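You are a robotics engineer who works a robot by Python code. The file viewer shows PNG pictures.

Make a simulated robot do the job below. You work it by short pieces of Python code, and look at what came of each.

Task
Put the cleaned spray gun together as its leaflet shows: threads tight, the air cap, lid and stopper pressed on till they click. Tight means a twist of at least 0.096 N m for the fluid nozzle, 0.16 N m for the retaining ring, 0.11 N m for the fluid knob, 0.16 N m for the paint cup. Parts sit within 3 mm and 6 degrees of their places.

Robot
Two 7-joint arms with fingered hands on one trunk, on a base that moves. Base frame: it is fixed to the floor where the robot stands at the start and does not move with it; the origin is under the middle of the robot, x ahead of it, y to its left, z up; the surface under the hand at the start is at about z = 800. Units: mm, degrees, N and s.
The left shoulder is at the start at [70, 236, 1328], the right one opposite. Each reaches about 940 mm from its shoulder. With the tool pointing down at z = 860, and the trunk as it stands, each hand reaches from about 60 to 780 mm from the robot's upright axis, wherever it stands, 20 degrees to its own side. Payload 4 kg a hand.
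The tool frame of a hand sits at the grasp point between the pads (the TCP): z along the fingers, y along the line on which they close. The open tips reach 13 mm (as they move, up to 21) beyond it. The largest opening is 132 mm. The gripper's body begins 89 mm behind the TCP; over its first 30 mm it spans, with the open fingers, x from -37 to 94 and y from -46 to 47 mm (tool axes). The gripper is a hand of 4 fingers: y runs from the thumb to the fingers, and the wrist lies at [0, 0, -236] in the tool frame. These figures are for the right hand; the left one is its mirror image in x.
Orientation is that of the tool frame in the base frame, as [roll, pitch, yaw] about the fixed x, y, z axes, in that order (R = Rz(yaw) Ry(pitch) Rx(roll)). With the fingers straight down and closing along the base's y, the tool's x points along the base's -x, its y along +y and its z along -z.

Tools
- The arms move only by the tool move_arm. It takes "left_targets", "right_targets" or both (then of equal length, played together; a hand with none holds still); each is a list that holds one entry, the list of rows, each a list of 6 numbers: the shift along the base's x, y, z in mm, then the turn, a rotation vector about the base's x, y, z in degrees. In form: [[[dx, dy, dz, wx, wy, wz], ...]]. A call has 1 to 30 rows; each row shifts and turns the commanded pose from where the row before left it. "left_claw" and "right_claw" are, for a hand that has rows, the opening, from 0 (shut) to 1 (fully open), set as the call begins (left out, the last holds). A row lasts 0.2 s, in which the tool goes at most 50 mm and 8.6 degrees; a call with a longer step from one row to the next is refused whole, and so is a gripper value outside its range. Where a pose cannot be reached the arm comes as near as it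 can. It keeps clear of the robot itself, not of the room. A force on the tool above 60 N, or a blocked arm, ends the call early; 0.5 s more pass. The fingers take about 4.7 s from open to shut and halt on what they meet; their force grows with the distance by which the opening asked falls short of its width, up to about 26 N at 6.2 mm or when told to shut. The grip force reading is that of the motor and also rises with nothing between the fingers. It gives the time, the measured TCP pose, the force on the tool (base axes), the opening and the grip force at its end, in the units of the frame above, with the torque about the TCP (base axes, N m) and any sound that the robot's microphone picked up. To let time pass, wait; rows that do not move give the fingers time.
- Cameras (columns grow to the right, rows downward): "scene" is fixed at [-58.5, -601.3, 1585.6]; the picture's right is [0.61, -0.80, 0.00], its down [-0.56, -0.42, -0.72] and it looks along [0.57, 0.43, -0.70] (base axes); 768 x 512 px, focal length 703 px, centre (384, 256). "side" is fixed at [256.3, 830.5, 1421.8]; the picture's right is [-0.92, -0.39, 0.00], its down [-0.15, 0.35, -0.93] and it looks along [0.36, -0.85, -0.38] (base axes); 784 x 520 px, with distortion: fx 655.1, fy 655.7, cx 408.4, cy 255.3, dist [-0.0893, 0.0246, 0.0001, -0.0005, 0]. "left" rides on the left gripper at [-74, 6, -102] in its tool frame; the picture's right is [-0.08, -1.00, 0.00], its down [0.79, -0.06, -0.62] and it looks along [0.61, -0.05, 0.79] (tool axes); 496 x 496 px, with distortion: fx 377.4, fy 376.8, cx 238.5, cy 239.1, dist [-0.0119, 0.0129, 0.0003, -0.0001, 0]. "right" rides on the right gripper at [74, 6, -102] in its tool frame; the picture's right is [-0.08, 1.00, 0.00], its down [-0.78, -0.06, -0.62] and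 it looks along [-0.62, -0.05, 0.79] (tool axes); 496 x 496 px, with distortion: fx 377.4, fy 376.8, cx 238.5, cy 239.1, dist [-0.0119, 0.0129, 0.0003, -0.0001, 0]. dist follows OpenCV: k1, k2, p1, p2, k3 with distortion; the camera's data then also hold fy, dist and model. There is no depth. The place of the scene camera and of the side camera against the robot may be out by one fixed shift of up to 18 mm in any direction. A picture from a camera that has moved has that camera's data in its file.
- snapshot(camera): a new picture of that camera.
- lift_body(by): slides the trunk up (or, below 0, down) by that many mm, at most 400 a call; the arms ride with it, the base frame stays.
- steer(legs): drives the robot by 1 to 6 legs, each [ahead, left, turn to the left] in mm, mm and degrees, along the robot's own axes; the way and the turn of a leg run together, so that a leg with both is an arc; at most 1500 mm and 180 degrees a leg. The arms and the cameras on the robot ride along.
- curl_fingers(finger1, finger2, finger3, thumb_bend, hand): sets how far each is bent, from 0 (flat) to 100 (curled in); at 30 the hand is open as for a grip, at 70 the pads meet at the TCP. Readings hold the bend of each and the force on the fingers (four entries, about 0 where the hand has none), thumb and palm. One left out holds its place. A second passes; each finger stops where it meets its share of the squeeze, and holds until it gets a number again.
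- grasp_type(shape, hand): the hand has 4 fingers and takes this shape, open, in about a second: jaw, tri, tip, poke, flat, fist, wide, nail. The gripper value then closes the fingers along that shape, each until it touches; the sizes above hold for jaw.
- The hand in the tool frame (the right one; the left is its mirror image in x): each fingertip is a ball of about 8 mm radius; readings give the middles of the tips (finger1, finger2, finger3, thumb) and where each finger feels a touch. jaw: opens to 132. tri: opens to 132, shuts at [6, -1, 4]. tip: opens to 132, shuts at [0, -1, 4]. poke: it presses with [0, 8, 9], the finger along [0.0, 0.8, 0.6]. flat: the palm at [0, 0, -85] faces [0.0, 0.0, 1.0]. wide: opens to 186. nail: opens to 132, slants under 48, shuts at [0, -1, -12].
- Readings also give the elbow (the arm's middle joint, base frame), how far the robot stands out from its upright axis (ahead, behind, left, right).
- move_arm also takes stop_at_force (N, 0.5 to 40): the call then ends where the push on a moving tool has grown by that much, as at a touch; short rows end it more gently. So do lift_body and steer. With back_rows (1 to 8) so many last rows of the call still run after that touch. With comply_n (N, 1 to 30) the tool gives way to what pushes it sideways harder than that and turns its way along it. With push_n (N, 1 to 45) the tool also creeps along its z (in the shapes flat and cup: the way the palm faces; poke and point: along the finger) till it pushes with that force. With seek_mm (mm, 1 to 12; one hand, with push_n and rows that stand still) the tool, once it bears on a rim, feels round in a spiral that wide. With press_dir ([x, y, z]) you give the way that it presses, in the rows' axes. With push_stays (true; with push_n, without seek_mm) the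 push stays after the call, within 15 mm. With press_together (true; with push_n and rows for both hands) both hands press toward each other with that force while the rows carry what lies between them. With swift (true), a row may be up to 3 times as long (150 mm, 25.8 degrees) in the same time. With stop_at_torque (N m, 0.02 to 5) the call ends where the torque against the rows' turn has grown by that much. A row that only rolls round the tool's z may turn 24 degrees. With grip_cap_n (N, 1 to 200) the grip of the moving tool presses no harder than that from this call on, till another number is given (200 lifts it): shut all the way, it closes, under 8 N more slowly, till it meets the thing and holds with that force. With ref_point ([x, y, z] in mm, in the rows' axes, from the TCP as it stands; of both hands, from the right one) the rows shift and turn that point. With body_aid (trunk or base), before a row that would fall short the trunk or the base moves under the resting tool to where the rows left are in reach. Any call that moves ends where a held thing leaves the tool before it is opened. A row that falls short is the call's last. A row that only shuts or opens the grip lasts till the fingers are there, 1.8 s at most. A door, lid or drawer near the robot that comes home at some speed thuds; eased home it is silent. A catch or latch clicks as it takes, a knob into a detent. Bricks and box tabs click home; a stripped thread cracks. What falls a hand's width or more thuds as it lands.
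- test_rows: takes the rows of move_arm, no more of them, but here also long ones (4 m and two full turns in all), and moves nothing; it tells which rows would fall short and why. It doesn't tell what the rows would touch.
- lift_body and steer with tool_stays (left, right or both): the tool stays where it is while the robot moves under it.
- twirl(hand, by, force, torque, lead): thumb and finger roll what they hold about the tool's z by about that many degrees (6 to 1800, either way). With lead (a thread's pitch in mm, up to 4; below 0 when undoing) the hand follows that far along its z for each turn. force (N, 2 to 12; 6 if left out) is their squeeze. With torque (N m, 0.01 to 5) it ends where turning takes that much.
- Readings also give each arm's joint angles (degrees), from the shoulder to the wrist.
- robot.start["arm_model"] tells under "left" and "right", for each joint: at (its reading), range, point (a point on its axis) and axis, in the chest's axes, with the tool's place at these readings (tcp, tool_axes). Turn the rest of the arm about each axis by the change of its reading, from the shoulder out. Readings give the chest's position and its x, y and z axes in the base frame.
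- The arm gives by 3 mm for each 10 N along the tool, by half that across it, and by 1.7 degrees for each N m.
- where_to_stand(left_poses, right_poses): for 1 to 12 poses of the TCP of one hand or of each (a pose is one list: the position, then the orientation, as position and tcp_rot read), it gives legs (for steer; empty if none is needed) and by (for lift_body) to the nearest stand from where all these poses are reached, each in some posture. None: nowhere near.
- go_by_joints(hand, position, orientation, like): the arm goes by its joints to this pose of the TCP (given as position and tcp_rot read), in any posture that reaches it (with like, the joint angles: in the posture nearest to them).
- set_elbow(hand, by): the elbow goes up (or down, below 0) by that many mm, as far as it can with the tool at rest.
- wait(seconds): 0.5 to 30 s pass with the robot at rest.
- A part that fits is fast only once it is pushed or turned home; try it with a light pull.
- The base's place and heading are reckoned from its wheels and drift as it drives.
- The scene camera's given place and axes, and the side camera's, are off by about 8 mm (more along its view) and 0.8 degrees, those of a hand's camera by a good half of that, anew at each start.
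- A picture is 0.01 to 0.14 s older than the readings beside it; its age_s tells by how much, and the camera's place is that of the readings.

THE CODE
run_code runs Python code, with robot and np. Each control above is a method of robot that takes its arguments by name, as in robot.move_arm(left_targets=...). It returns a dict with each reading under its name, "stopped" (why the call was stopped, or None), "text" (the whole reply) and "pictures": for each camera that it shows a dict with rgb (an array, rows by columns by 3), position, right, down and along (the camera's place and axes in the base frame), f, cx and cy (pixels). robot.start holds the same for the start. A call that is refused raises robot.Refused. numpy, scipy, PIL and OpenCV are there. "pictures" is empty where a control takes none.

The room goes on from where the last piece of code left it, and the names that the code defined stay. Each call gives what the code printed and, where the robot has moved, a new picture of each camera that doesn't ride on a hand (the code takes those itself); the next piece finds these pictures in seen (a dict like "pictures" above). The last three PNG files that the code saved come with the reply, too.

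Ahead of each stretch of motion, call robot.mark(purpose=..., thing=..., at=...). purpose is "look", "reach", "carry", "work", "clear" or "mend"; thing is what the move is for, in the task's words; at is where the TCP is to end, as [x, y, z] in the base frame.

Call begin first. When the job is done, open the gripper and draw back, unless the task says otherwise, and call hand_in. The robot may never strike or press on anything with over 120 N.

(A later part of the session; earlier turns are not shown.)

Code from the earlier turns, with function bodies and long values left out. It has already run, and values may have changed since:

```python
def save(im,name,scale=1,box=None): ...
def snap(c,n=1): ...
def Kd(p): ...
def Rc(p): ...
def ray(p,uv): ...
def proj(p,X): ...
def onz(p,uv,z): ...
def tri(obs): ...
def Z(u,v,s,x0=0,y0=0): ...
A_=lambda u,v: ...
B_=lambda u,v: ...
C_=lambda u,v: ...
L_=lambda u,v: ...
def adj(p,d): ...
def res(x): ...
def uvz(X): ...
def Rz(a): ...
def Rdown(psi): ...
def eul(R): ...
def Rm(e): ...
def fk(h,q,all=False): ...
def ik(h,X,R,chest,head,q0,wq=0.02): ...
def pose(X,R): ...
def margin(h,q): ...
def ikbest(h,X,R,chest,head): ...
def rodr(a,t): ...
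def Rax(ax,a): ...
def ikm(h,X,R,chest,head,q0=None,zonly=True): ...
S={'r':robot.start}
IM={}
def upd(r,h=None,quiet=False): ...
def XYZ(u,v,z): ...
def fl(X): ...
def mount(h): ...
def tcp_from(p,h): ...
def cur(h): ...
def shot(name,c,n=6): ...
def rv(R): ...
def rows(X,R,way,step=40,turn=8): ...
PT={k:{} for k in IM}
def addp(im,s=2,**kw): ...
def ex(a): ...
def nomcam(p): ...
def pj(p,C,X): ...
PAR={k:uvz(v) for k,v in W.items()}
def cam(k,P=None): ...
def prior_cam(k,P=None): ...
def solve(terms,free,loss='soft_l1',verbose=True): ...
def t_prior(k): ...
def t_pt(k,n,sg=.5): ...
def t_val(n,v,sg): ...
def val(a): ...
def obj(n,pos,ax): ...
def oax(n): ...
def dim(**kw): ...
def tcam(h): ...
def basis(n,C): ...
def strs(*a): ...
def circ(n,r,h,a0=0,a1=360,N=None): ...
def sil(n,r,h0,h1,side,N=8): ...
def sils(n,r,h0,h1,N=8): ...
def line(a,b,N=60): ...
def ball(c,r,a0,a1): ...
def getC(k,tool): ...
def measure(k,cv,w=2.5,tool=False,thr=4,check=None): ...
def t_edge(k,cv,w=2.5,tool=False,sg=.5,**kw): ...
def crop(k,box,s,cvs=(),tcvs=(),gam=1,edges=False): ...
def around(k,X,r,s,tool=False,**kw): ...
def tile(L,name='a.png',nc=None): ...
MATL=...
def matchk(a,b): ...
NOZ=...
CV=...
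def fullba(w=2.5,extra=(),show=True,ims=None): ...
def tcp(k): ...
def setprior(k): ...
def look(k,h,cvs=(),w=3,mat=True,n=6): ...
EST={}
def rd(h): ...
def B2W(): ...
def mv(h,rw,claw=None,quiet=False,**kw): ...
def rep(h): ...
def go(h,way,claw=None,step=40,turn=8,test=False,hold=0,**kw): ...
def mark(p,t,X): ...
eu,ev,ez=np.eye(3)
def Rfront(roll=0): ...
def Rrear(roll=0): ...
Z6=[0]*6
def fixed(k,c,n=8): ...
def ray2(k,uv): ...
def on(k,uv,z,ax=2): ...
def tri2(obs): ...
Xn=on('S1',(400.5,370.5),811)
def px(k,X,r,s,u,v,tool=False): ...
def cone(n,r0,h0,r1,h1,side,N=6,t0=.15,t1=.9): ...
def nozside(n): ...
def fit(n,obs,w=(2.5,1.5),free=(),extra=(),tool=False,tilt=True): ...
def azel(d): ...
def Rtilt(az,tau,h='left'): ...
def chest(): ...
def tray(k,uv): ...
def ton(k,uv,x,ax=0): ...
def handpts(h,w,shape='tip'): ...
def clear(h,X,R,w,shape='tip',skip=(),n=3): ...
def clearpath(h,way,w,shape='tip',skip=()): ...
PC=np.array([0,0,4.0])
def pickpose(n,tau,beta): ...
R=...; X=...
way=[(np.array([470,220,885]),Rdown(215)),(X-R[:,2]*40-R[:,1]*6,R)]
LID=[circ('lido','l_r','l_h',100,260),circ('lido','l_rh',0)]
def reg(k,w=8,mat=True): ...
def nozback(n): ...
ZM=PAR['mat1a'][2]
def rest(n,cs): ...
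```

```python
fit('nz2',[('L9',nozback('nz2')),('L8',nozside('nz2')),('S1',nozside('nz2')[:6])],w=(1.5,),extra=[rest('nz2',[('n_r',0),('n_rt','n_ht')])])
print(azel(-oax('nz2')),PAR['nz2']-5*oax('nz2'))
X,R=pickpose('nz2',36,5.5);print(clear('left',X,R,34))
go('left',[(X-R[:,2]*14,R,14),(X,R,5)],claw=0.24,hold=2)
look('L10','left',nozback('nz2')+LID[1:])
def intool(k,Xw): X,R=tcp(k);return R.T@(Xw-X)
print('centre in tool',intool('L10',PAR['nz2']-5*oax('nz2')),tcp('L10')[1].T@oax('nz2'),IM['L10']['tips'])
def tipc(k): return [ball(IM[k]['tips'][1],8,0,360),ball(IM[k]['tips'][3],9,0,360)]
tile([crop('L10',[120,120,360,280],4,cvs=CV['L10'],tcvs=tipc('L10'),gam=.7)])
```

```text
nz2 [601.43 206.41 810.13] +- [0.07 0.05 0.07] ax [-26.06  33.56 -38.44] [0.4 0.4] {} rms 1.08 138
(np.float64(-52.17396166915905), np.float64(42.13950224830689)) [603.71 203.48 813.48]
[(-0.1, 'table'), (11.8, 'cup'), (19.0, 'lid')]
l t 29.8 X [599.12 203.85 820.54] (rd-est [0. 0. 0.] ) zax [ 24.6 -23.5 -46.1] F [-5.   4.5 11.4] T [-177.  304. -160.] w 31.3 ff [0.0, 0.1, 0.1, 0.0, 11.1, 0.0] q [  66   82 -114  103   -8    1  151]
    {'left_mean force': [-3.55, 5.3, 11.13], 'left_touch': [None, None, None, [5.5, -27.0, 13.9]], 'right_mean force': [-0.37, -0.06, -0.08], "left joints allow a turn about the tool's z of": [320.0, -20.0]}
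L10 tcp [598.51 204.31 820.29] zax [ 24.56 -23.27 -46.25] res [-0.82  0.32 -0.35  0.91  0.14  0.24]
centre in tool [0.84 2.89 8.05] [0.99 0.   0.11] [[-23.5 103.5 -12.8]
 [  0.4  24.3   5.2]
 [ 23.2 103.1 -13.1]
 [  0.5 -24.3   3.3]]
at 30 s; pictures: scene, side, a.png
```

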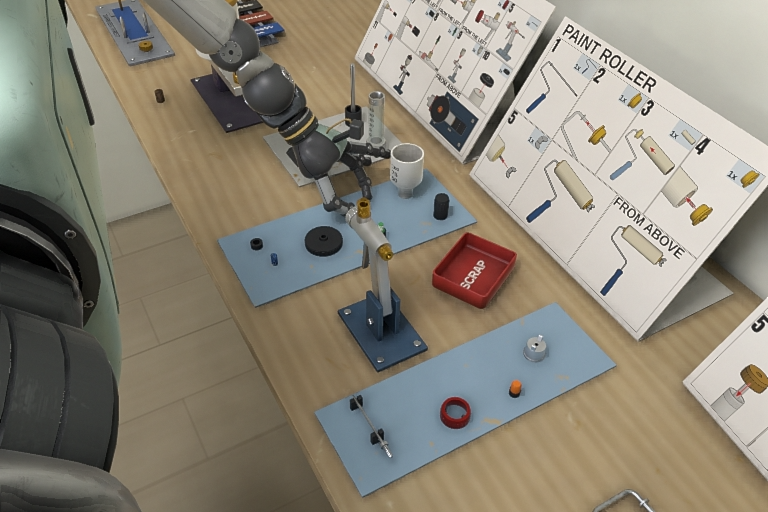

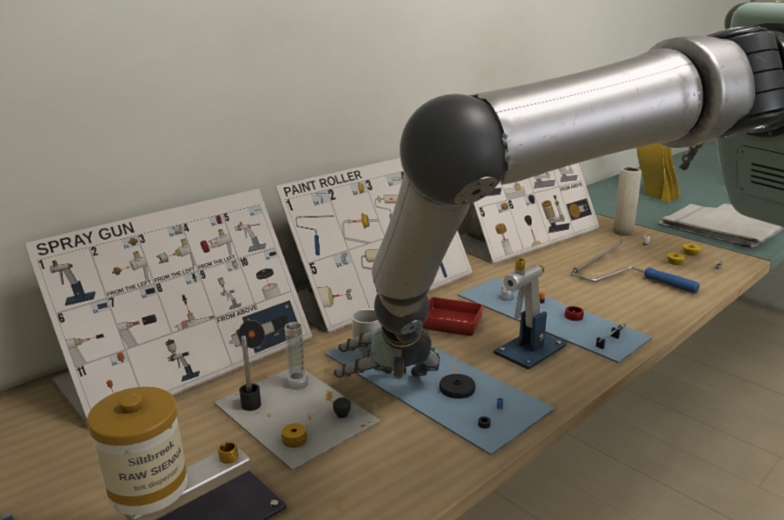

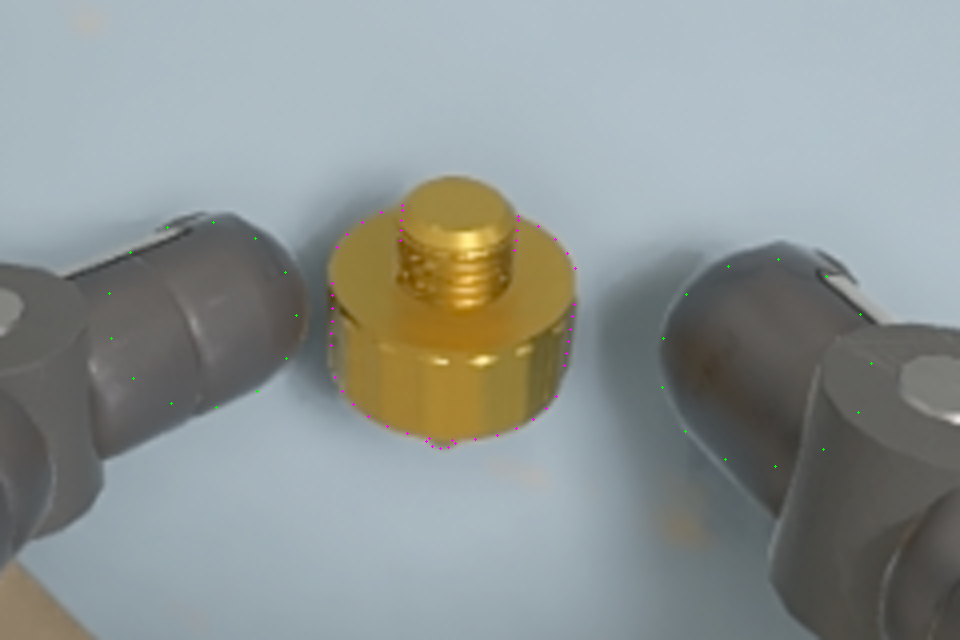

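```python
EST['left']=(X,R);PT.pop('L10')
X,R=pickpose('nz2',37,1.5);X=X+[0,0,1.2]
go('left',[(X+[0,0,2.5],R),(X,R,1.5)],claw=0.22,hold=3)
look('L11','left',nozback('nz2')+LID[1:])
print('centre in tool',intool('L11',PAR['nz2']-5*oax('nz2')),tcp('L11')[1].T@oax('nz2'),IM['L11']['tips'],S['r']['left_bend'])
tile([crop('L11',[120,120,360,280],4,cvs=CV['L11'],tcvs=tipc('L11'),gam=.7)])
```

```text
l t 31.2 X [603.2  203.1  819.11] (rd-est [ 1.1 -2.2  1.2] ) zax [ 22.4 -26.3 -45.7] F [1.7 1.2 3.7] T [-69.  57.  30.] w 27.5 ff [0.1, 0.1, 0.0, 0.0, 3.8, 0.1] q [  66   81 -114  100  -10    7  151]
    {'left_mean force': [0.82, -0.32, 3.62], 'left_touch': [None, None, None, [5.6, -25.8, 14.7]], 'right_mean force': [-0.2, 0.08, -0.63], "left joints allow a turn about the tool's z of": [320.0, -20.0]}
L11 tcp [603.9  204.3  819.21] zax [ 22.46 -26.26 -45.71] res [ 0.91  1.68  0.14  0.09 -0.23 -0.04]
centre in tool [ 3.04 -0.77  4.87] [1.   0.   0.09] [[-22.6 102.3 -12.9]
 [  0.4  21.8   5.2]
 [ 23.2 102.2 -11.9]
 [  0.4 -23.6   4.5]] [1.0, 61.0, 1.0, 62.0]
at 31 s; pictures: scene, side, a.png
```

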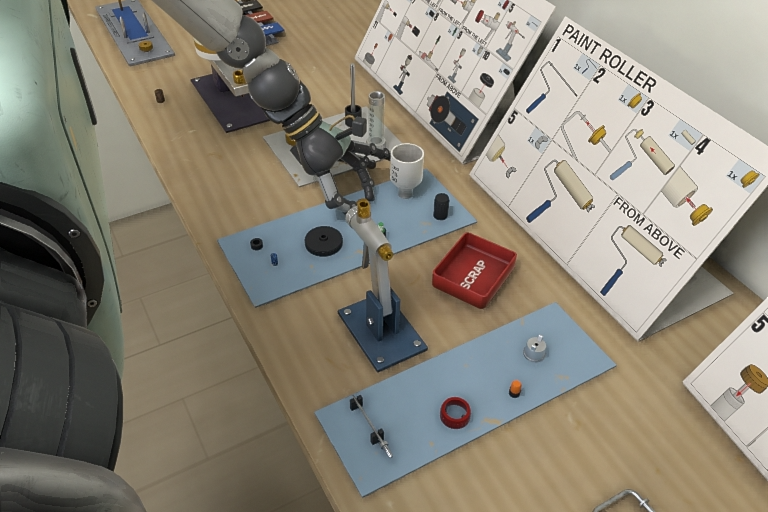

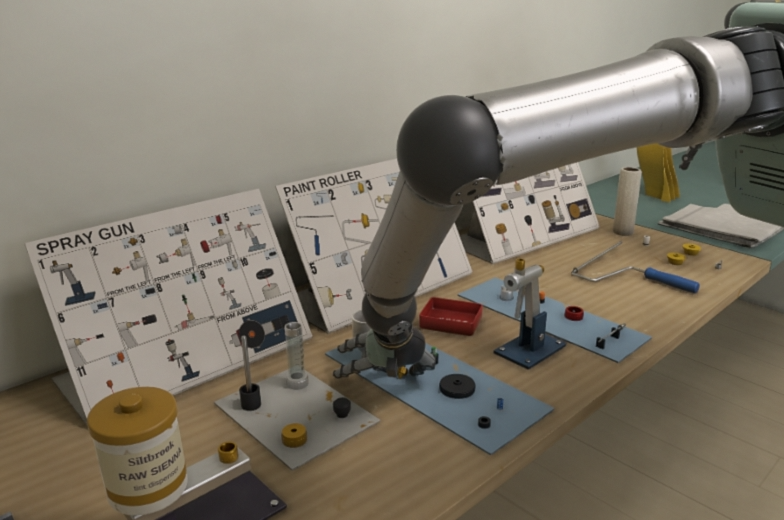

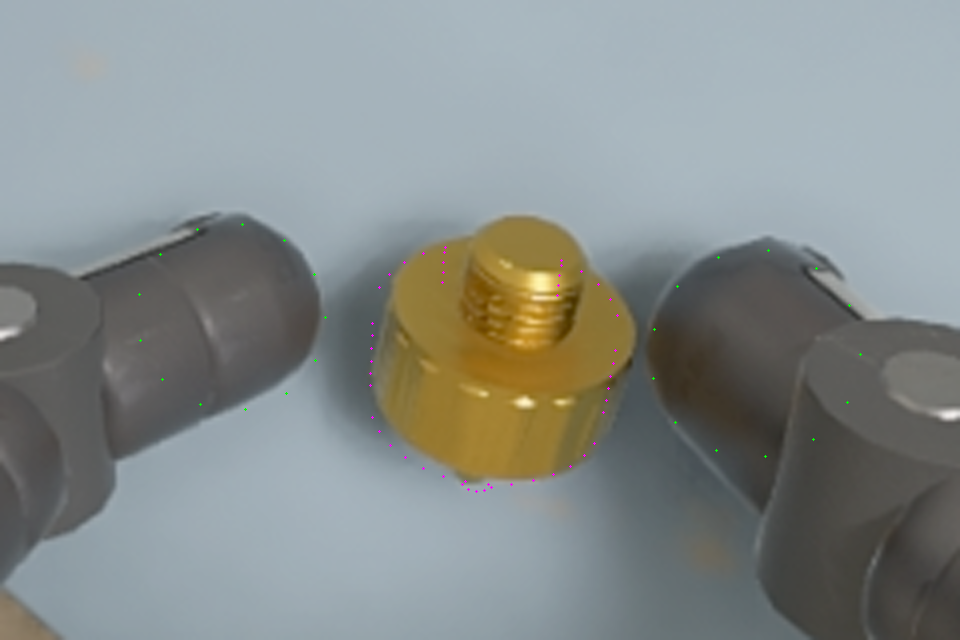

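```python
CV['L11']=LID[1:];setprior('L11');reg('L11');CV['L10']=LID[1:];PT['L10']={};setprior('L10');reg('L10')
for k,t in(('L10',[5.5,-27,13.9]),('L11',[5.6,-25.8,14.7])): print(k,tcp(k)[0]+tcp(k)[1]@t)
tipw=PAR['nz2']+oax('nz2')*9.4;a_=Rz(-14)@oax('nz2');obj('nz3',tipw-a_*9.4,a_)
fit('nz3',[('L11',nozback('nz3')+[circ('nz3',4.3,-17.3,100,260)])],w=(6,4,3,2,1.5),extra=[rest('nz3',[('n_r',0),('n_rt','n_ht')])])
print(azel(-oax('nz3')),'centre in tool',intool('L11',PAR['nz3']-5*oax('nz3')),tcp('L11')[1].T@oax('nz3'),'cmd',X)
tile([crop('L11',[0,0,496,496],2,cvs=MATL+LID[1:]+nozback('nz3')+[circ('nz3',4.3,-17.3,100,260)],gam=.7)])
```

```text
L11 tcp [603.17 204.17 819.31] zax [ 22.42 -26.22 -45.75] res [-0.    1.31  0.3   0.61  0.07 -0.26]
L10 tcp [599.16 204.44 820.25] zax [ 24.6  -23.3  -46.21] res [-0.    0.67 -0.41  0.45 -0.16  0.51]
L10 [582.13 184.48 804.02]
L11 [586.14 184.68 803.72]
nz3 [600.84 205.77 810.27] +- [0.07 0.06 0.1 ] ax [-19.48  36.4  -39.74] [0.4  0.42] {} rms 1.09 66
(np.float64(-61.840955386596704), np.float64(43.909283914034326)) centre in tool [ 2.68 -1.59  4.92] [0.98 0.12 0.13] cmd [602.15 205.32 817.88]
at 31 s; pictures: a.png
```

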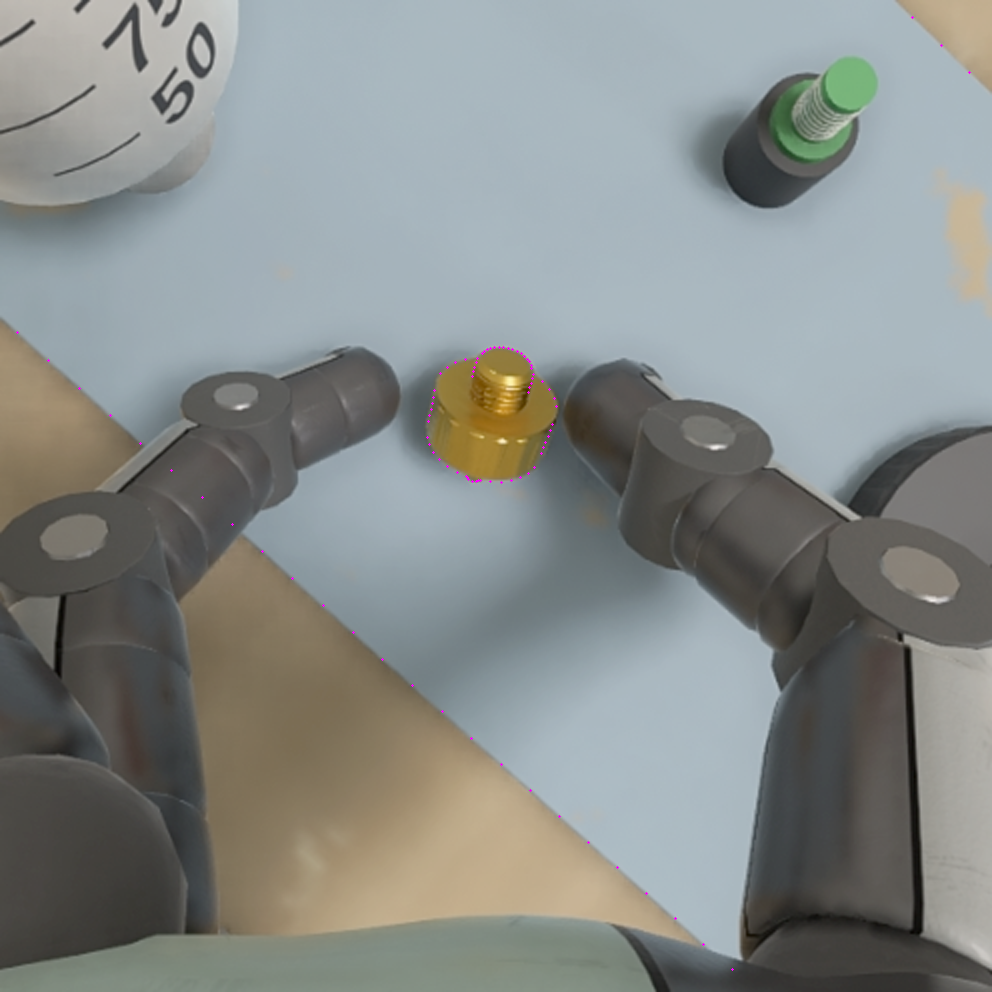

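```python
EST['left']=(tcp('L11')[0]-[0,0,1.0],tcp('L11')[1])
r=mv('left',[[0,0,.9,0,0,0]]+[Z6]*7,claw=0,grip_cap_n=4)
look('L12','left',LID[1:]);PT.pop('L12');print(IM['L12']['tips'],S['r']['left_bend'])
tile([crop('L12',[120,120,360,280],4,tcvs=tipc('L12'),gam=.7)])
```

```text
l t 33.8 X [601.49 202.65 819.82] (rd-est [-1.7 -1.5  0.6] ) zax [ 22.3 -26.4 -45.7] F [-1.9 -1.3  4. ] T [-90.  81. -10.] w 17.6 ff [0.1, 3.0, 0.0, 0.0, 7.3, 0.1] q [  66   81 -114  100  -10    7  151]
    {'left_mean force': [-1.63, -0.67, 3.84], 'left_touch': [None, [0.4, 7.9, 5.1], None, [3.6, -19.1, 10.7]], 'right_mean force': [0.07, -0.04, 0.09], "left joints allow a turn about the tool's z of": [320.0, -20.0]}
L12 tcp [601.48 203.34 819.34] zax [ 22.24 -26.38 -45.74] res [-0.    0.77 -0.67  0.58  0.01 -0.16]
[[-22.5  87.6  -1.1]
 [  0.   13.7   5. ]
 [ 23.1  87.5  -1.3]
 [  0.7 -20.7   4. ]] [17.0, 66.0, 17.0, 64.0]
at 34 s; pictures: scene, side, a.png
```

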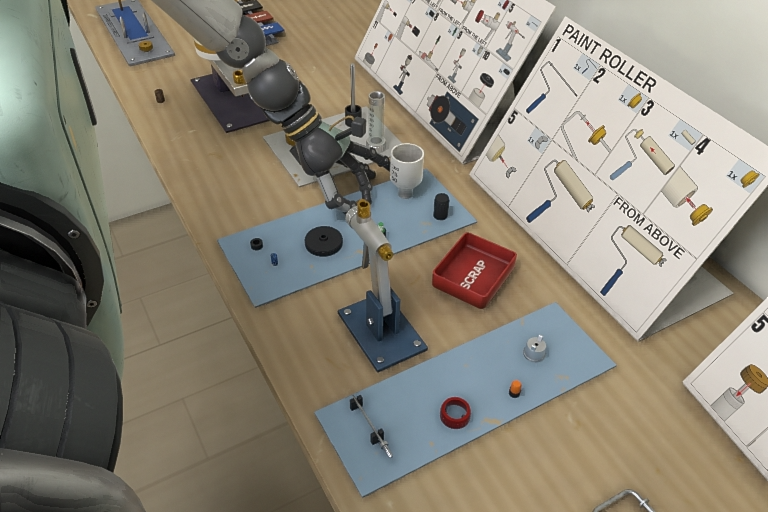

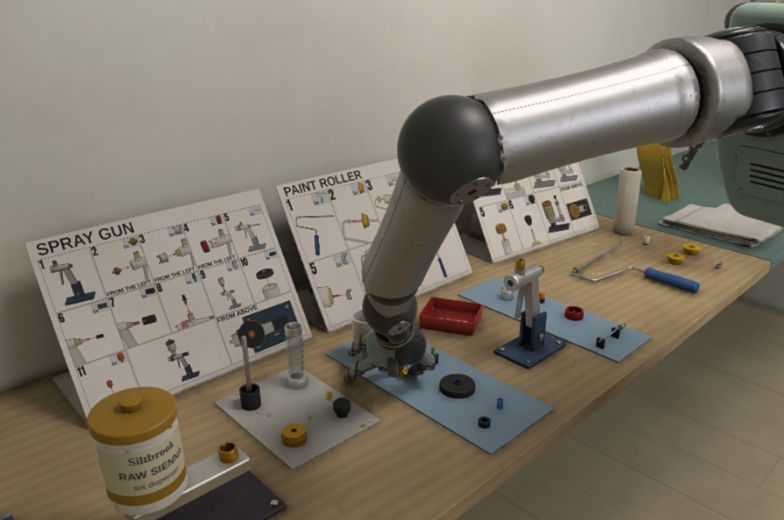

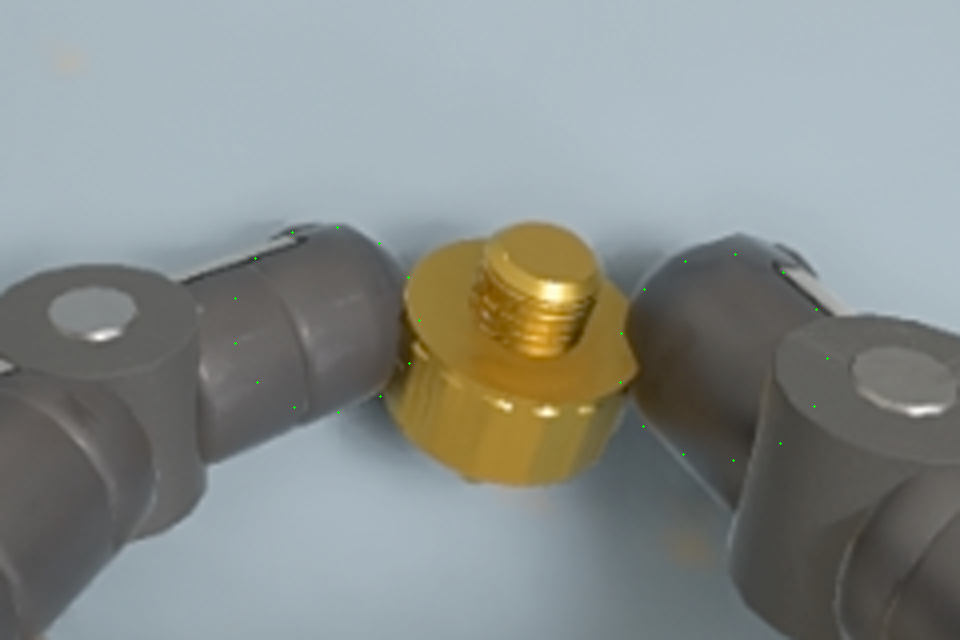

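```python
r=mv('left',[[0,0,2,0,0,0]]*3+[Z6]*2)
shot('t1','left')
upd(robot.wait(seconds=2),quiet=True);rep('left');shot('t2','left');print(IM['t1']['tips'],IM['t2']['tips'])
tile([crop(k,[190,150,310,260],5,gam=.7) for k in('t1','t2')])
```

```text
l t 35.1 X [601.44 203.17 824.66] (rd-est [-0.  -0.2 -0.7] ) zax [ 22.4 -26.2 -45.8] F [ 0.6 -0.5 -0.7] T [-13.   5. -10.] w 16.5 ff [0.0, 3.2, 0.1, 0.0, 3.2, 0.0] q [  66   82 -114  100  -11    6  150]
    {'left_mean force': [0.1, 0.15, -0.09], 'left_touch': [None, [1.1, 9.1, 4.7], None, [-1.2, -12.2, 3.9]], 'right_mean force': [0.02, -0.09, 0.2], "left joints allow a turn about the tool's z of": [320.0, -20.0]}
l t 37.1 X [601.35 203.24 824.56] (rd-est [-0.1 -0.1 -0.8] ) zax [ 22.4 -26.2 -45.8] F [-0.3  1.   0.4] T [-22.   1.   0.] w 16.5 ff [0.0, 3.2, 0.0, 0.1, 3.2, 0.0] q [  66   82 -114  100  -11    6  150]
    {'left_mean force': [-0.07, -0.03, -0.35], 'left_touch': [None, [0.4, 9.2, 5.2], None, [-1.2, -12.1, 3.8]], 'right_mean force': [0.19, 0.05, -0.11]}
[[-23.4  90.2  -3.5]
 [  0.8  14.8   6.4]
 [ 23.   89.8  -2.2]
 [  0.  -20.4   4.5]] [[-23.3  91.3  -2.7]
 [  0.8  14.8   6.4]
 [ 22.5  91.1  -3.1]
 [  0.  -20.4   4.5]]
at 37 s; pictures: scene, side, a.png
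```

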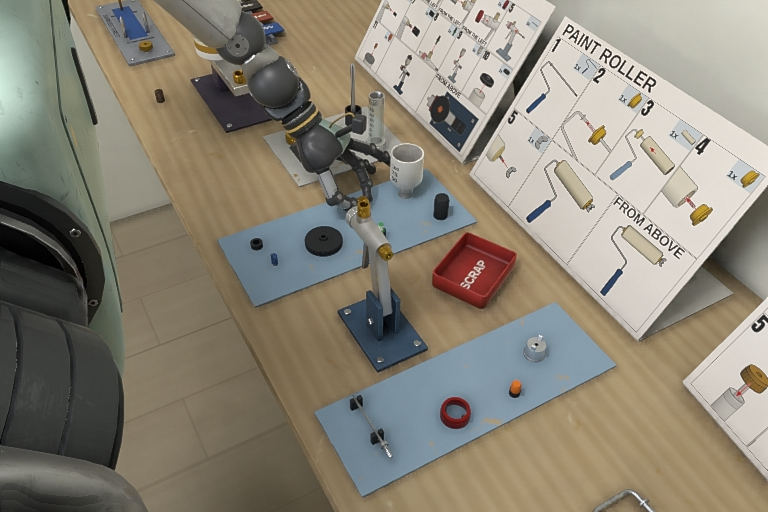

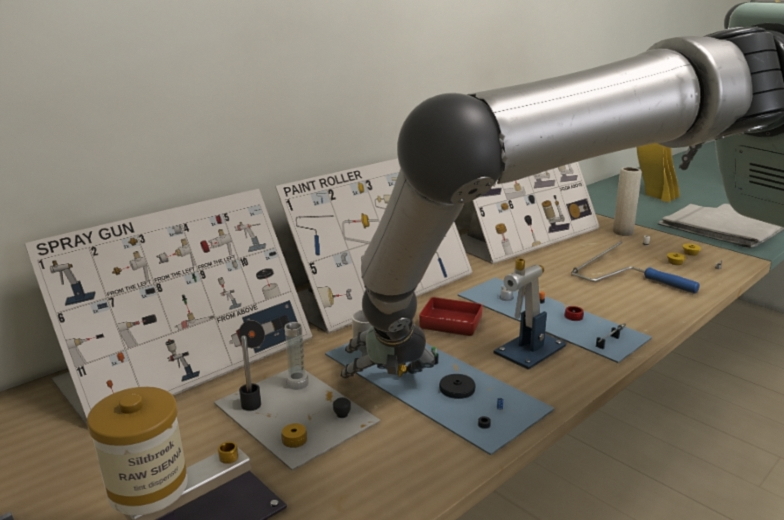

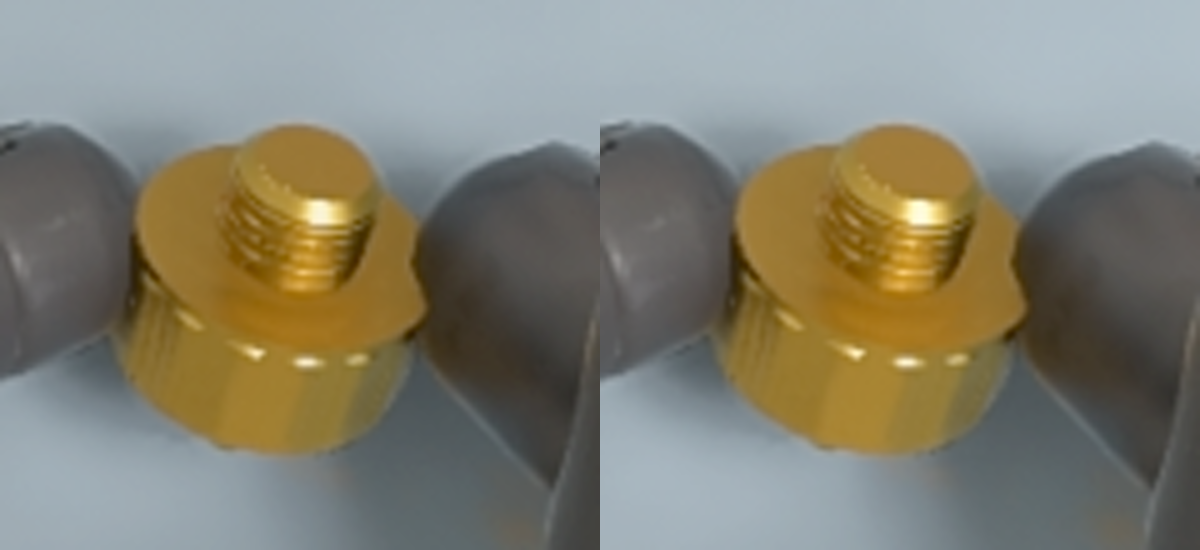

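```python
a_=np.array([.97,.2,.13]);a_/=np.linalg.norm(a_);obj('hn',np.array([2,-1.5,4.3])+5*a_,a_)
cvs=nozback('hn')[:-1]+[circ('hn',4.3,-17.3,100,260)]
fit('hn',[('t2',cvs)],w=(5,3,2,1.5),tool=True);hc=PAR['hn']-5*oax('hn');print(hc)
tile([crop('t2',[190,150,310,260],5,gam=.7,tcvs=cvs)])
ZC=803.9
def setpose(p,a2,tau,beta,dz):
    R=Rtilt(a2,tau);R=Rax(np.cross(R[:,1],ez),beta)@R;return np.array([p[0],p[1],ZC+11.2+dz])-R@hc,R
for a2 in(-105,-115,-125):
    best=[]
    for u in range(470,600,10):
        for v in range(190,236,7):
            X,R=setpose((u,v),a2,-42,5,3.5);R2=Rtilt(a2-12,30);m=min(clear('left',X,R,30,skip=['table'])[0],clear('left',np.array([u,v,816])-R2@PC,R2,32,skip=['table'])[0]);best.append((m,u,v))
    best.sort(reverse=True);X,R=setpose(best[0][1:],a2,-42,5,3.5);print(a2,best[:3],azel(R@-oax('hn')),clear('left',X,R,30))
    X0,R0_=EST['left'];way=[(X0+[-20,0,40],R0_),(X+[0,0,40],R),(X,R)];print(clearpath('left',way,21));go('left',way,test=True)
```

```text
hn [ 8.44 -0.59  7.24] +- [0.2  0.1  0.31] ax [55.64  8.42 10.77] [0.54 0.75] {} rms 1.09 57
[ 3.59 -1.33  6.3 ]
-105 [((19.2, 'lid'), 500, 232), ((17.1, 'gun'), 510, 232), ((17.0, 'lid'), 490, 232)] (np.float64(-111.86155009433483), np.float64(-31.39388592231723)) [(4.2, 'table'), (19.2, 'lid'), (24.0, 'gun')]
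[(4.6, 'table'), (6.1, 'cup'), (18.7, 'lid'), (24.0, 'gun')]
15 left hand would fall short: row 13, 14 (row 13: joint 5, 7 at its end (1 is at the shoulder); short by 7.0 mm and 7.0 degrees; another posture of the arm reaches the last pose; with body_aid the robot looks for a place from which the rows are in reach)
left fingertips at the last pose, as now bent (base frame): [[608.0, -68.0, 815.0], [563.0, -1.0, 817.0], [627.0, -40.0, 845.0], [535.0, 20.0, 815.0]]
-115 [((14.8, 'lid'), 500, 232), ((14.4, 'strainer'), 510, 232), ((13.7, 'strainer'), 520, 232)] (np.float64(-121.86155009433482), np.float64(-31.39388592231723)) [(4.2, 'table'), (14.8, 'lid'), (17.7, 'strainer')]
[(4.5, 'cup'), (4.6, 'table'), (14.9, 'lid'), (17.7, 'strainer')]
15 left hand would fall short: row 14 (row 14: joint 5, 7 at its end (1 is at the shoulder); short by 7.0 mm and 7.0 degrees; another posture of the arm reaches the last pose; with body_aid the robot looks for a place from which the rows are in reach)
left fingertips at the last pose, as now bent (base frame): [[593.0, -76.0, 815.0], [561.0, -3.0, 817.0], [617.0, -51.0, 845.0], [537.0, 23.0, 815.0]]
-125 [((11.5, 'lid'), 500, 232), ((9.7, 'strainer'), 510, 232), ((7.4, 'lid'), 500, 225)] (np.float64(-131.86155009433483), np.float64(-31.39388592231723)) [(4.2, 'table'), (11.5, 'lid'), (17.9, 'strainer')]
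[(3.4, 'cup'), (4.6, 'table'), (12.2, 'lid'), (17.9, 'strainer')]
16 left hand would fall short: row 15 (row 15: joint 3, 5, 7 at its end (1 is at the shoulder); short by 5.0 mm and 4.0 degrees; another posture of the arm reaches the last pose; with body_aid the robot looks for a place from which the rows are in reach)
left fingertips at the last pose, as now bent (base frame): [[576.0, -82.0, 816.0], [557.0, -4.0, 818.0], [604.0, -62.0, 846.0], [538.0, 25.0, 816.0]]
at 37 s; pictures: scene, side, a.png
```

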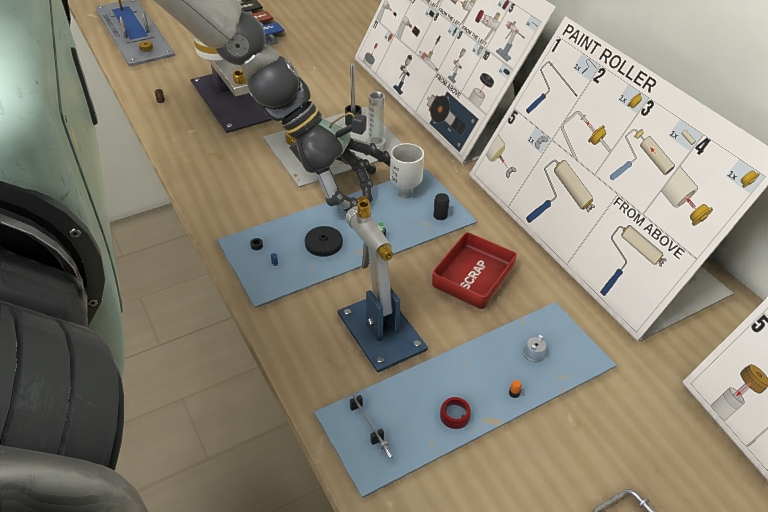

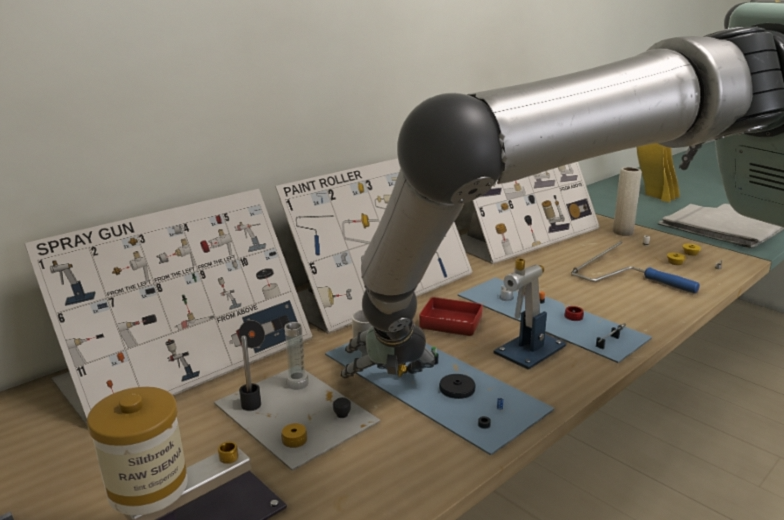

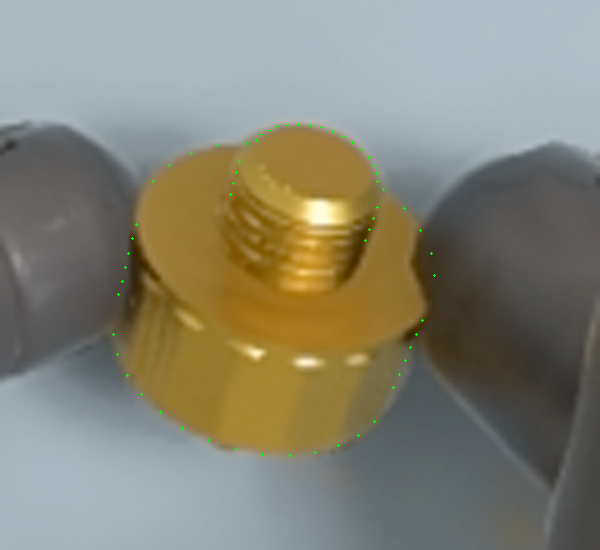

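```python
hc=np.array([2.4,-1.4,4.5]);ZM=803.3
for a2 in(-150,-180,-210,-240):
    best=[]
    for u in range(450,610,15):
        for v in list(range(110,236,15))+[275,300]:
            X,R=setpose((u,v),a2,-44,5,3.5);R2=Rtilt(a2-7,25);m=min(clear('left',X,R,30,skip=['table'])[0],clear('left',np.array([u,v,816])-R2@PC,R2,32,skip=['table'])[0]);best.append((m,u,v))
    best.sort(reverse=True);bm=[b for b in best if b[2]<240];X,R=setpose(bm[0][1:],a2,-44,5,3.5);print(a2,best[:2],bm[:3],azel(R@-oax('hn')),clear('left',X,R,30))
    X0,R0_=EST['left'];way=[(X0+[-45,5,55],R0_),(X+[0,0,70],Rtilt((a2-50)/2,0)),(X+[0,0,30],R),(X,R)];print(clearpath('left',way,21));go('left',way,test=True)
```

```text
-150 [((12.6, 'lid'), 450, 300), ((11.5, 'holder'), 555, 300)] [((9.1, 'strainer'), 555, 185), ((7.8, 'lid'), 465, 155), ((5.4, 'spring'), 450, 110)] (np.float64(-156.837938165063), np.float64(-33.3720580947901)) [(2.9, 'table'), (11.9, 'lid'), (14.2, 'strainer')]
[(1.6, 'cup'), (3.3, 'table'), (9.9, 'lid'), (14.2, 'strainer')]
20 every row is in reach
left fingertips at the last pose, as now bent (base frame): [[569.0, -149.0, 814.0], [584.0, -70.0, 817.0], [602.0, -143.0, 846.0], [580.0, -36.0, 815.0]]
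-180 [((13.9, 'lid'), 465, 215), ((12.6, 'lid'), 465, 170)] [((13.9, 'lid'), 465, 215), ((12.6, 'lid'), 465, 170), ((11.2, 'spring'), 450, 215)] (np.float64(173.16206183493702), np.float64(-33.3720580947901)) [(2.9, 'table'), (15.4, 'spring'), (18.4, 'lid')]
[(3.3, 'table'), (8.4, 'cup'), (15.4, 'spring'), (20.8, 'lid')]
23 every row is in reach
left fingertips at the last pose, as now bent (base frame): [[453.0, -65.0, 814.0], [505.0, -5.0, 817.0], [485.0, -76.0, 846.0], [519.0, 28.0, 815.0]]
-210 [((15.8, 'holder'), 465, 215), ((12.3, 'holder'), 570, 140)] [((15.8, 'holder'), 465, 215), ((12.3, 'holder'), 570, 140), ((12.0, 'lid'), 570, 155)] (np.float64(143.16206183493702), np.float64(-33.3720580947901)) [(2.9, 'table'), (15.8, 'holder'), (16.6, 'spring')]
[(3.3, 'table'), (8.4, 'cup'), (15.5, 'holder'), (16.6, 'spring')]
25 every row is in reach
left fingertips at the last pose, as now bent (base frame): [[424.0, -25.0, 814.0], [499.0, 1.0, 817.0], [445.0, -51.0, 846.0], [527.0, 22.0, 815.0]]
-240 [((33.1, 'holder'), 450, 300), ((26.3, 'holder'), 465, 300)] [((10.4, 'spring'), 465, 200), ((10.4, 'lid'), 480, 200), ((9.9, 'holder'), 465, 230)] (np.float64(113.16206183493706), np.float64(-33.3720580947901)) [(2.9, 'table'), (10.9, 'holder'), (20.0, 'lid')]
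[(3.3, 'table'), (8.4, 'cup'), (11.7, 'holder'), (20.0, 'lid')]
29 every row is in reach
left fingertips at the last pose, as now bent (base frame): [[412.0, 10.0, 814.0], [491.0, -5.0, 817.0], [418.0, -23.0, 846.0], [525.0, 0.0, 815.0]]
at 37 s; pictures: scene, side
```

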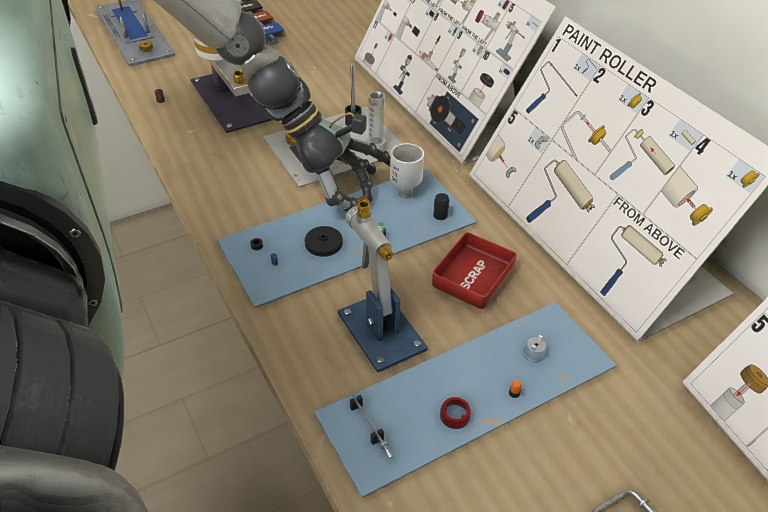

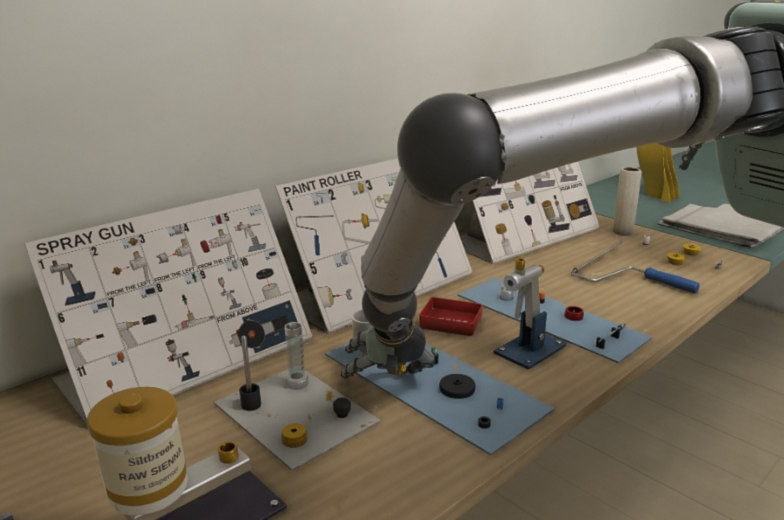

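```python
a2=-207;X,R=setpose((465,215),a2,-44,4.5,4.0)
way=[(X0+[-50,5,55],R0_,25),(X+[0,0,70],Rtilt((a2-50)/2,0)),(X+[0,0,25],R),(X,R,8)]
print(clearpath('left',way,21))
go('left',way+[(X+[0,0,10],Rtilt(146,25)),([415,204,830],Rtilt(146,-28))],test=True)
mark('mend','fluid nozzle',X)
go('left',way,hold=2)
look('L13','left',[]);print(X)
print('centre height',(tcp('L13')[0]+tcp('L13')[1]@hc)[2]-ZC,IM['L13']['tips'])
tile([crop('L13',[0,0,496,496],2,cvs=MATL+LID[1:],tcvs=cvs,gam=.8)])
```

```text
[(3.7, 'table'), (8.3, 'cup'), (14.7, 'spring'), (16.7, 'holder')]
45 every row is in reach
left fingertips at the last pose, as now bent (base frame): [[374.0, -10.0, 821.0], [451.0, 10.0, 824.0], [395.0, -44.0, 843.0], [480.0, 29.0, 826.0]]
l t 43.2 X [460.73 217.34 819.84] (rd-est [ 0.6  1.3 -0.9] ) zax [ 33.8 -21.2 -41.1] F [0.3 0.1 1.1] T [  9.   4. -10.] w 16.6 ff [0.0, 3.1, 0.0, 0.0, 3.2, 0.0] q [  49   92 -127  117   28   -6  -24]
    {'left_touch': [None, [0.8, 9.1, 5.4], None, [-1.6, -12.9, 5.0]], "left joints allow a turn about the tool's z of": [140.0, -190.0]}
l t 43.5 X [460.26 217.22 819.89] (rd-est [ 0.2  1.1 -0.9] ) zax [ 33.8 -21.2 -41.1] F [ 0.7  0.5 -1. ] T [45. -2. 10.] w 16.6 ff [0.1, 3.1, 0.0, 0.1, 3.2, 0.0] q [  49   92 -128  117   28   -6  -24]
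    {'left_mean force': [-0.33, -0.33, -0.9], 'left_touch': [None, [1.2, 9.0, 5.4], None, [-0.8, -12.3, 4.0]], 'right_mean force': [0.0, -0.38, 0.05], "left joints allow a turn about the tool's z of": [140.0, -190.0]}
L13 tcp [460.26 217.3  819.67] zax [ 33.84 -21.21 -41.09] res [-0.    0.1  -0.34  0.17 -0.16 -0.03]
[460.1  216.07 820.77]
centre height 14.092785033841778 [[-23.3  90.1  -3.2]
 [  0.8  14.8   6.4]
 [ 23.4  90.3  -2.9]
 [  0.6 -20.2   4.2]]
at 44 s; pictures: scene, side, a.png
```

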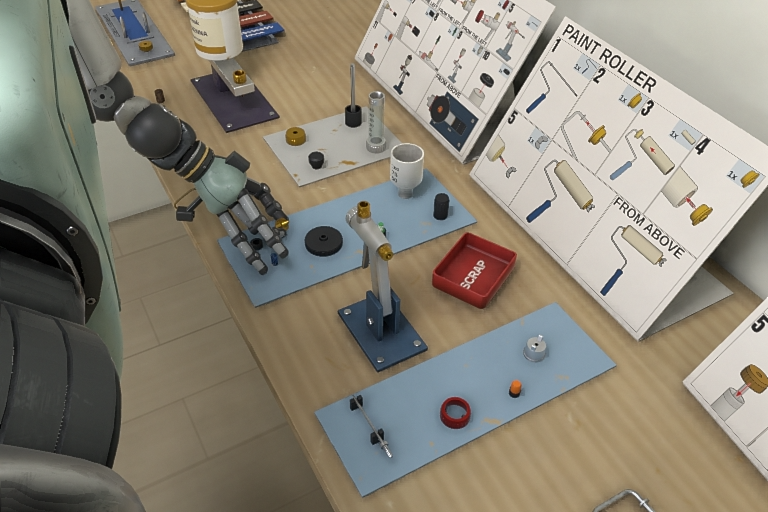

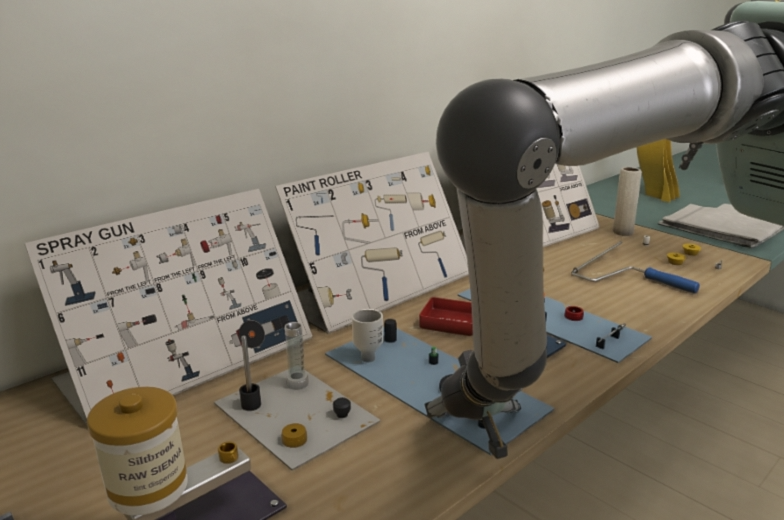

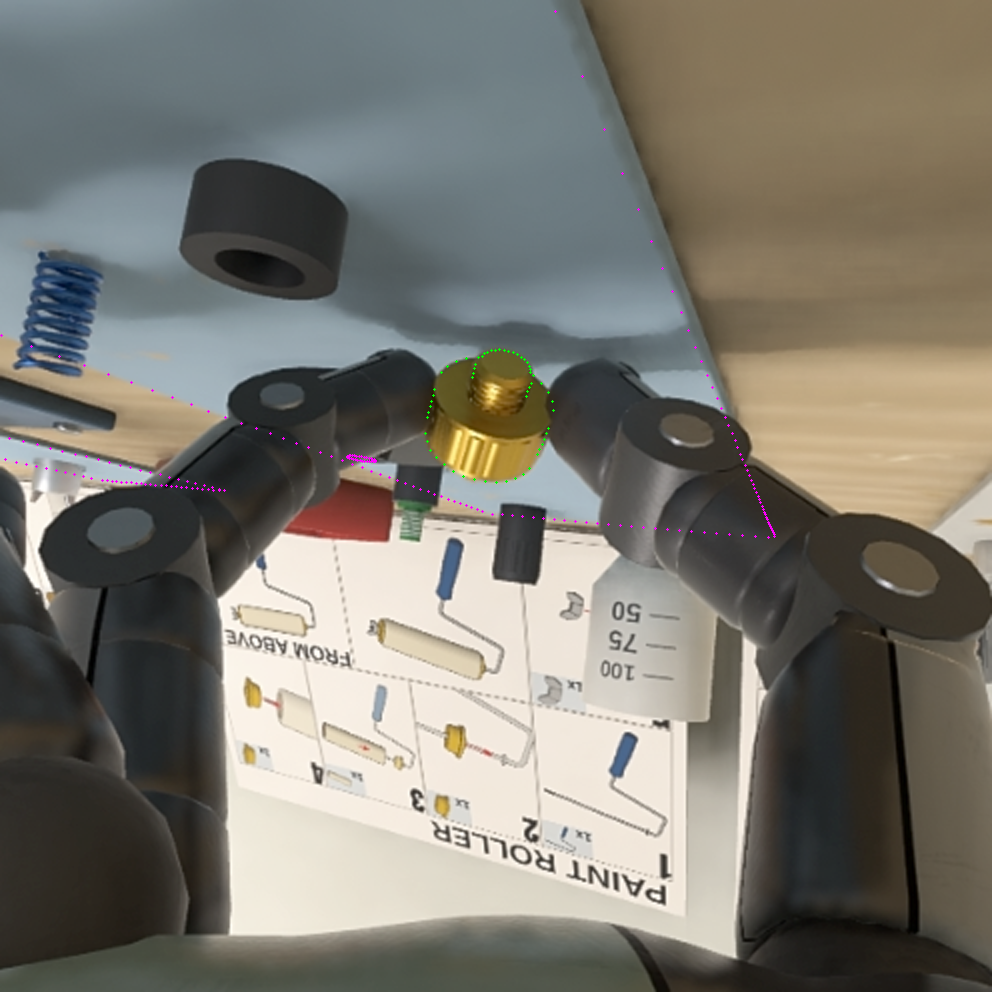

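```python
mv('left',[[0,0,-1.5,0,0,0],Z6,Z6])
mv('left',[Z6]*3,claw=0.28);shot('t3','left')
R2=Rtilt(146,22);p=np.array([465,216,815.])
way=[(EST['left'][0]+[0,0,22],EST['left'][1],12),(p-R2@PC+[0,0,30],R2)]
print(clearpath('left',way,37))
go('left',way)
look('L14','left',[])
tile([crop('t3',[150,120,350,280],3,gam=.8)],'b.png')
tile([crop('L14',[0,0,496,496],2,cvs=MATL+LID[1:],gam=.8)])
```

```text
l t 44.2 X [460.72 217.65 819.47] (rd-est [0.5 0.4 1.3] ) zax [ 34.  -21.1 -41. ] F [ 0.3 -0.1  3.2] T [ 77. -75.  10.] w 16.7 ff [0.0, 3.5, 0.1, 0.0, 7.1, 0.0] q [  49   92 -128  117   29   -6  -24]
    {'left_mean force': [0.35, 0.02, 2.69], 'left_touch': [None, [1.1, 9.4, 5.3], None, [-3.4, -17.0, 8.7]], 'right_mean force': [0.16, -0.43, 0.27], "left joints allow a turn about the tool's z of": [140.0, -190.0]}
l t 46.3 X [459.77 215.86 820.57] (rd-est [-0.5 -1.4  2.4] ) zax [ 34.  -21.2 -41. ] F [-1.7 -1.8  6.4] T [ 165. -102.   20.] w 41.4 ff [0.1, 0.0, 0.1, 0.0, 6.1, 0.1] q [  49   92 -128  117   29   -6  -24]
    {'left_mean force': [-1.4, -0.81, 4.08], 'left_touch': [None, None, None, [-6.3, -36.1, 14.1]], 'right_mean force': [0.0, 0.09, -0.05], "left joints allow a turn about the tool's z of": [140.0, -190.0]}
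[(8.0, 'table'), (14.1, 'spring'), (20.7, 'holder'), (31.0, 'lid')]
l t 49.0 X [467.75 212.98 849.02] (rd-est [ 1.5 -2.2  0.3] ) zax [-17.7  12.  -53.2] F [-0.5  0.4  0.2] T [-13.   5. -30.] w 37.2 ff [0.0, 0.0, 0.1, 0.0, 0.0, 0.0] q [  77   60 -108  106  -84   -7   21]
    {"left joints allow a turn about the tool's z of": [190.0, -150.0]}
L14 tcp [468.42 212.33 849.44] zax [-17.59  12.02 -53.19] res [ 0.7  -0.68  0.54 -0.61 -0.68 -0.37]
at 49 s; pictures: scene, side, b.png, a.png
```

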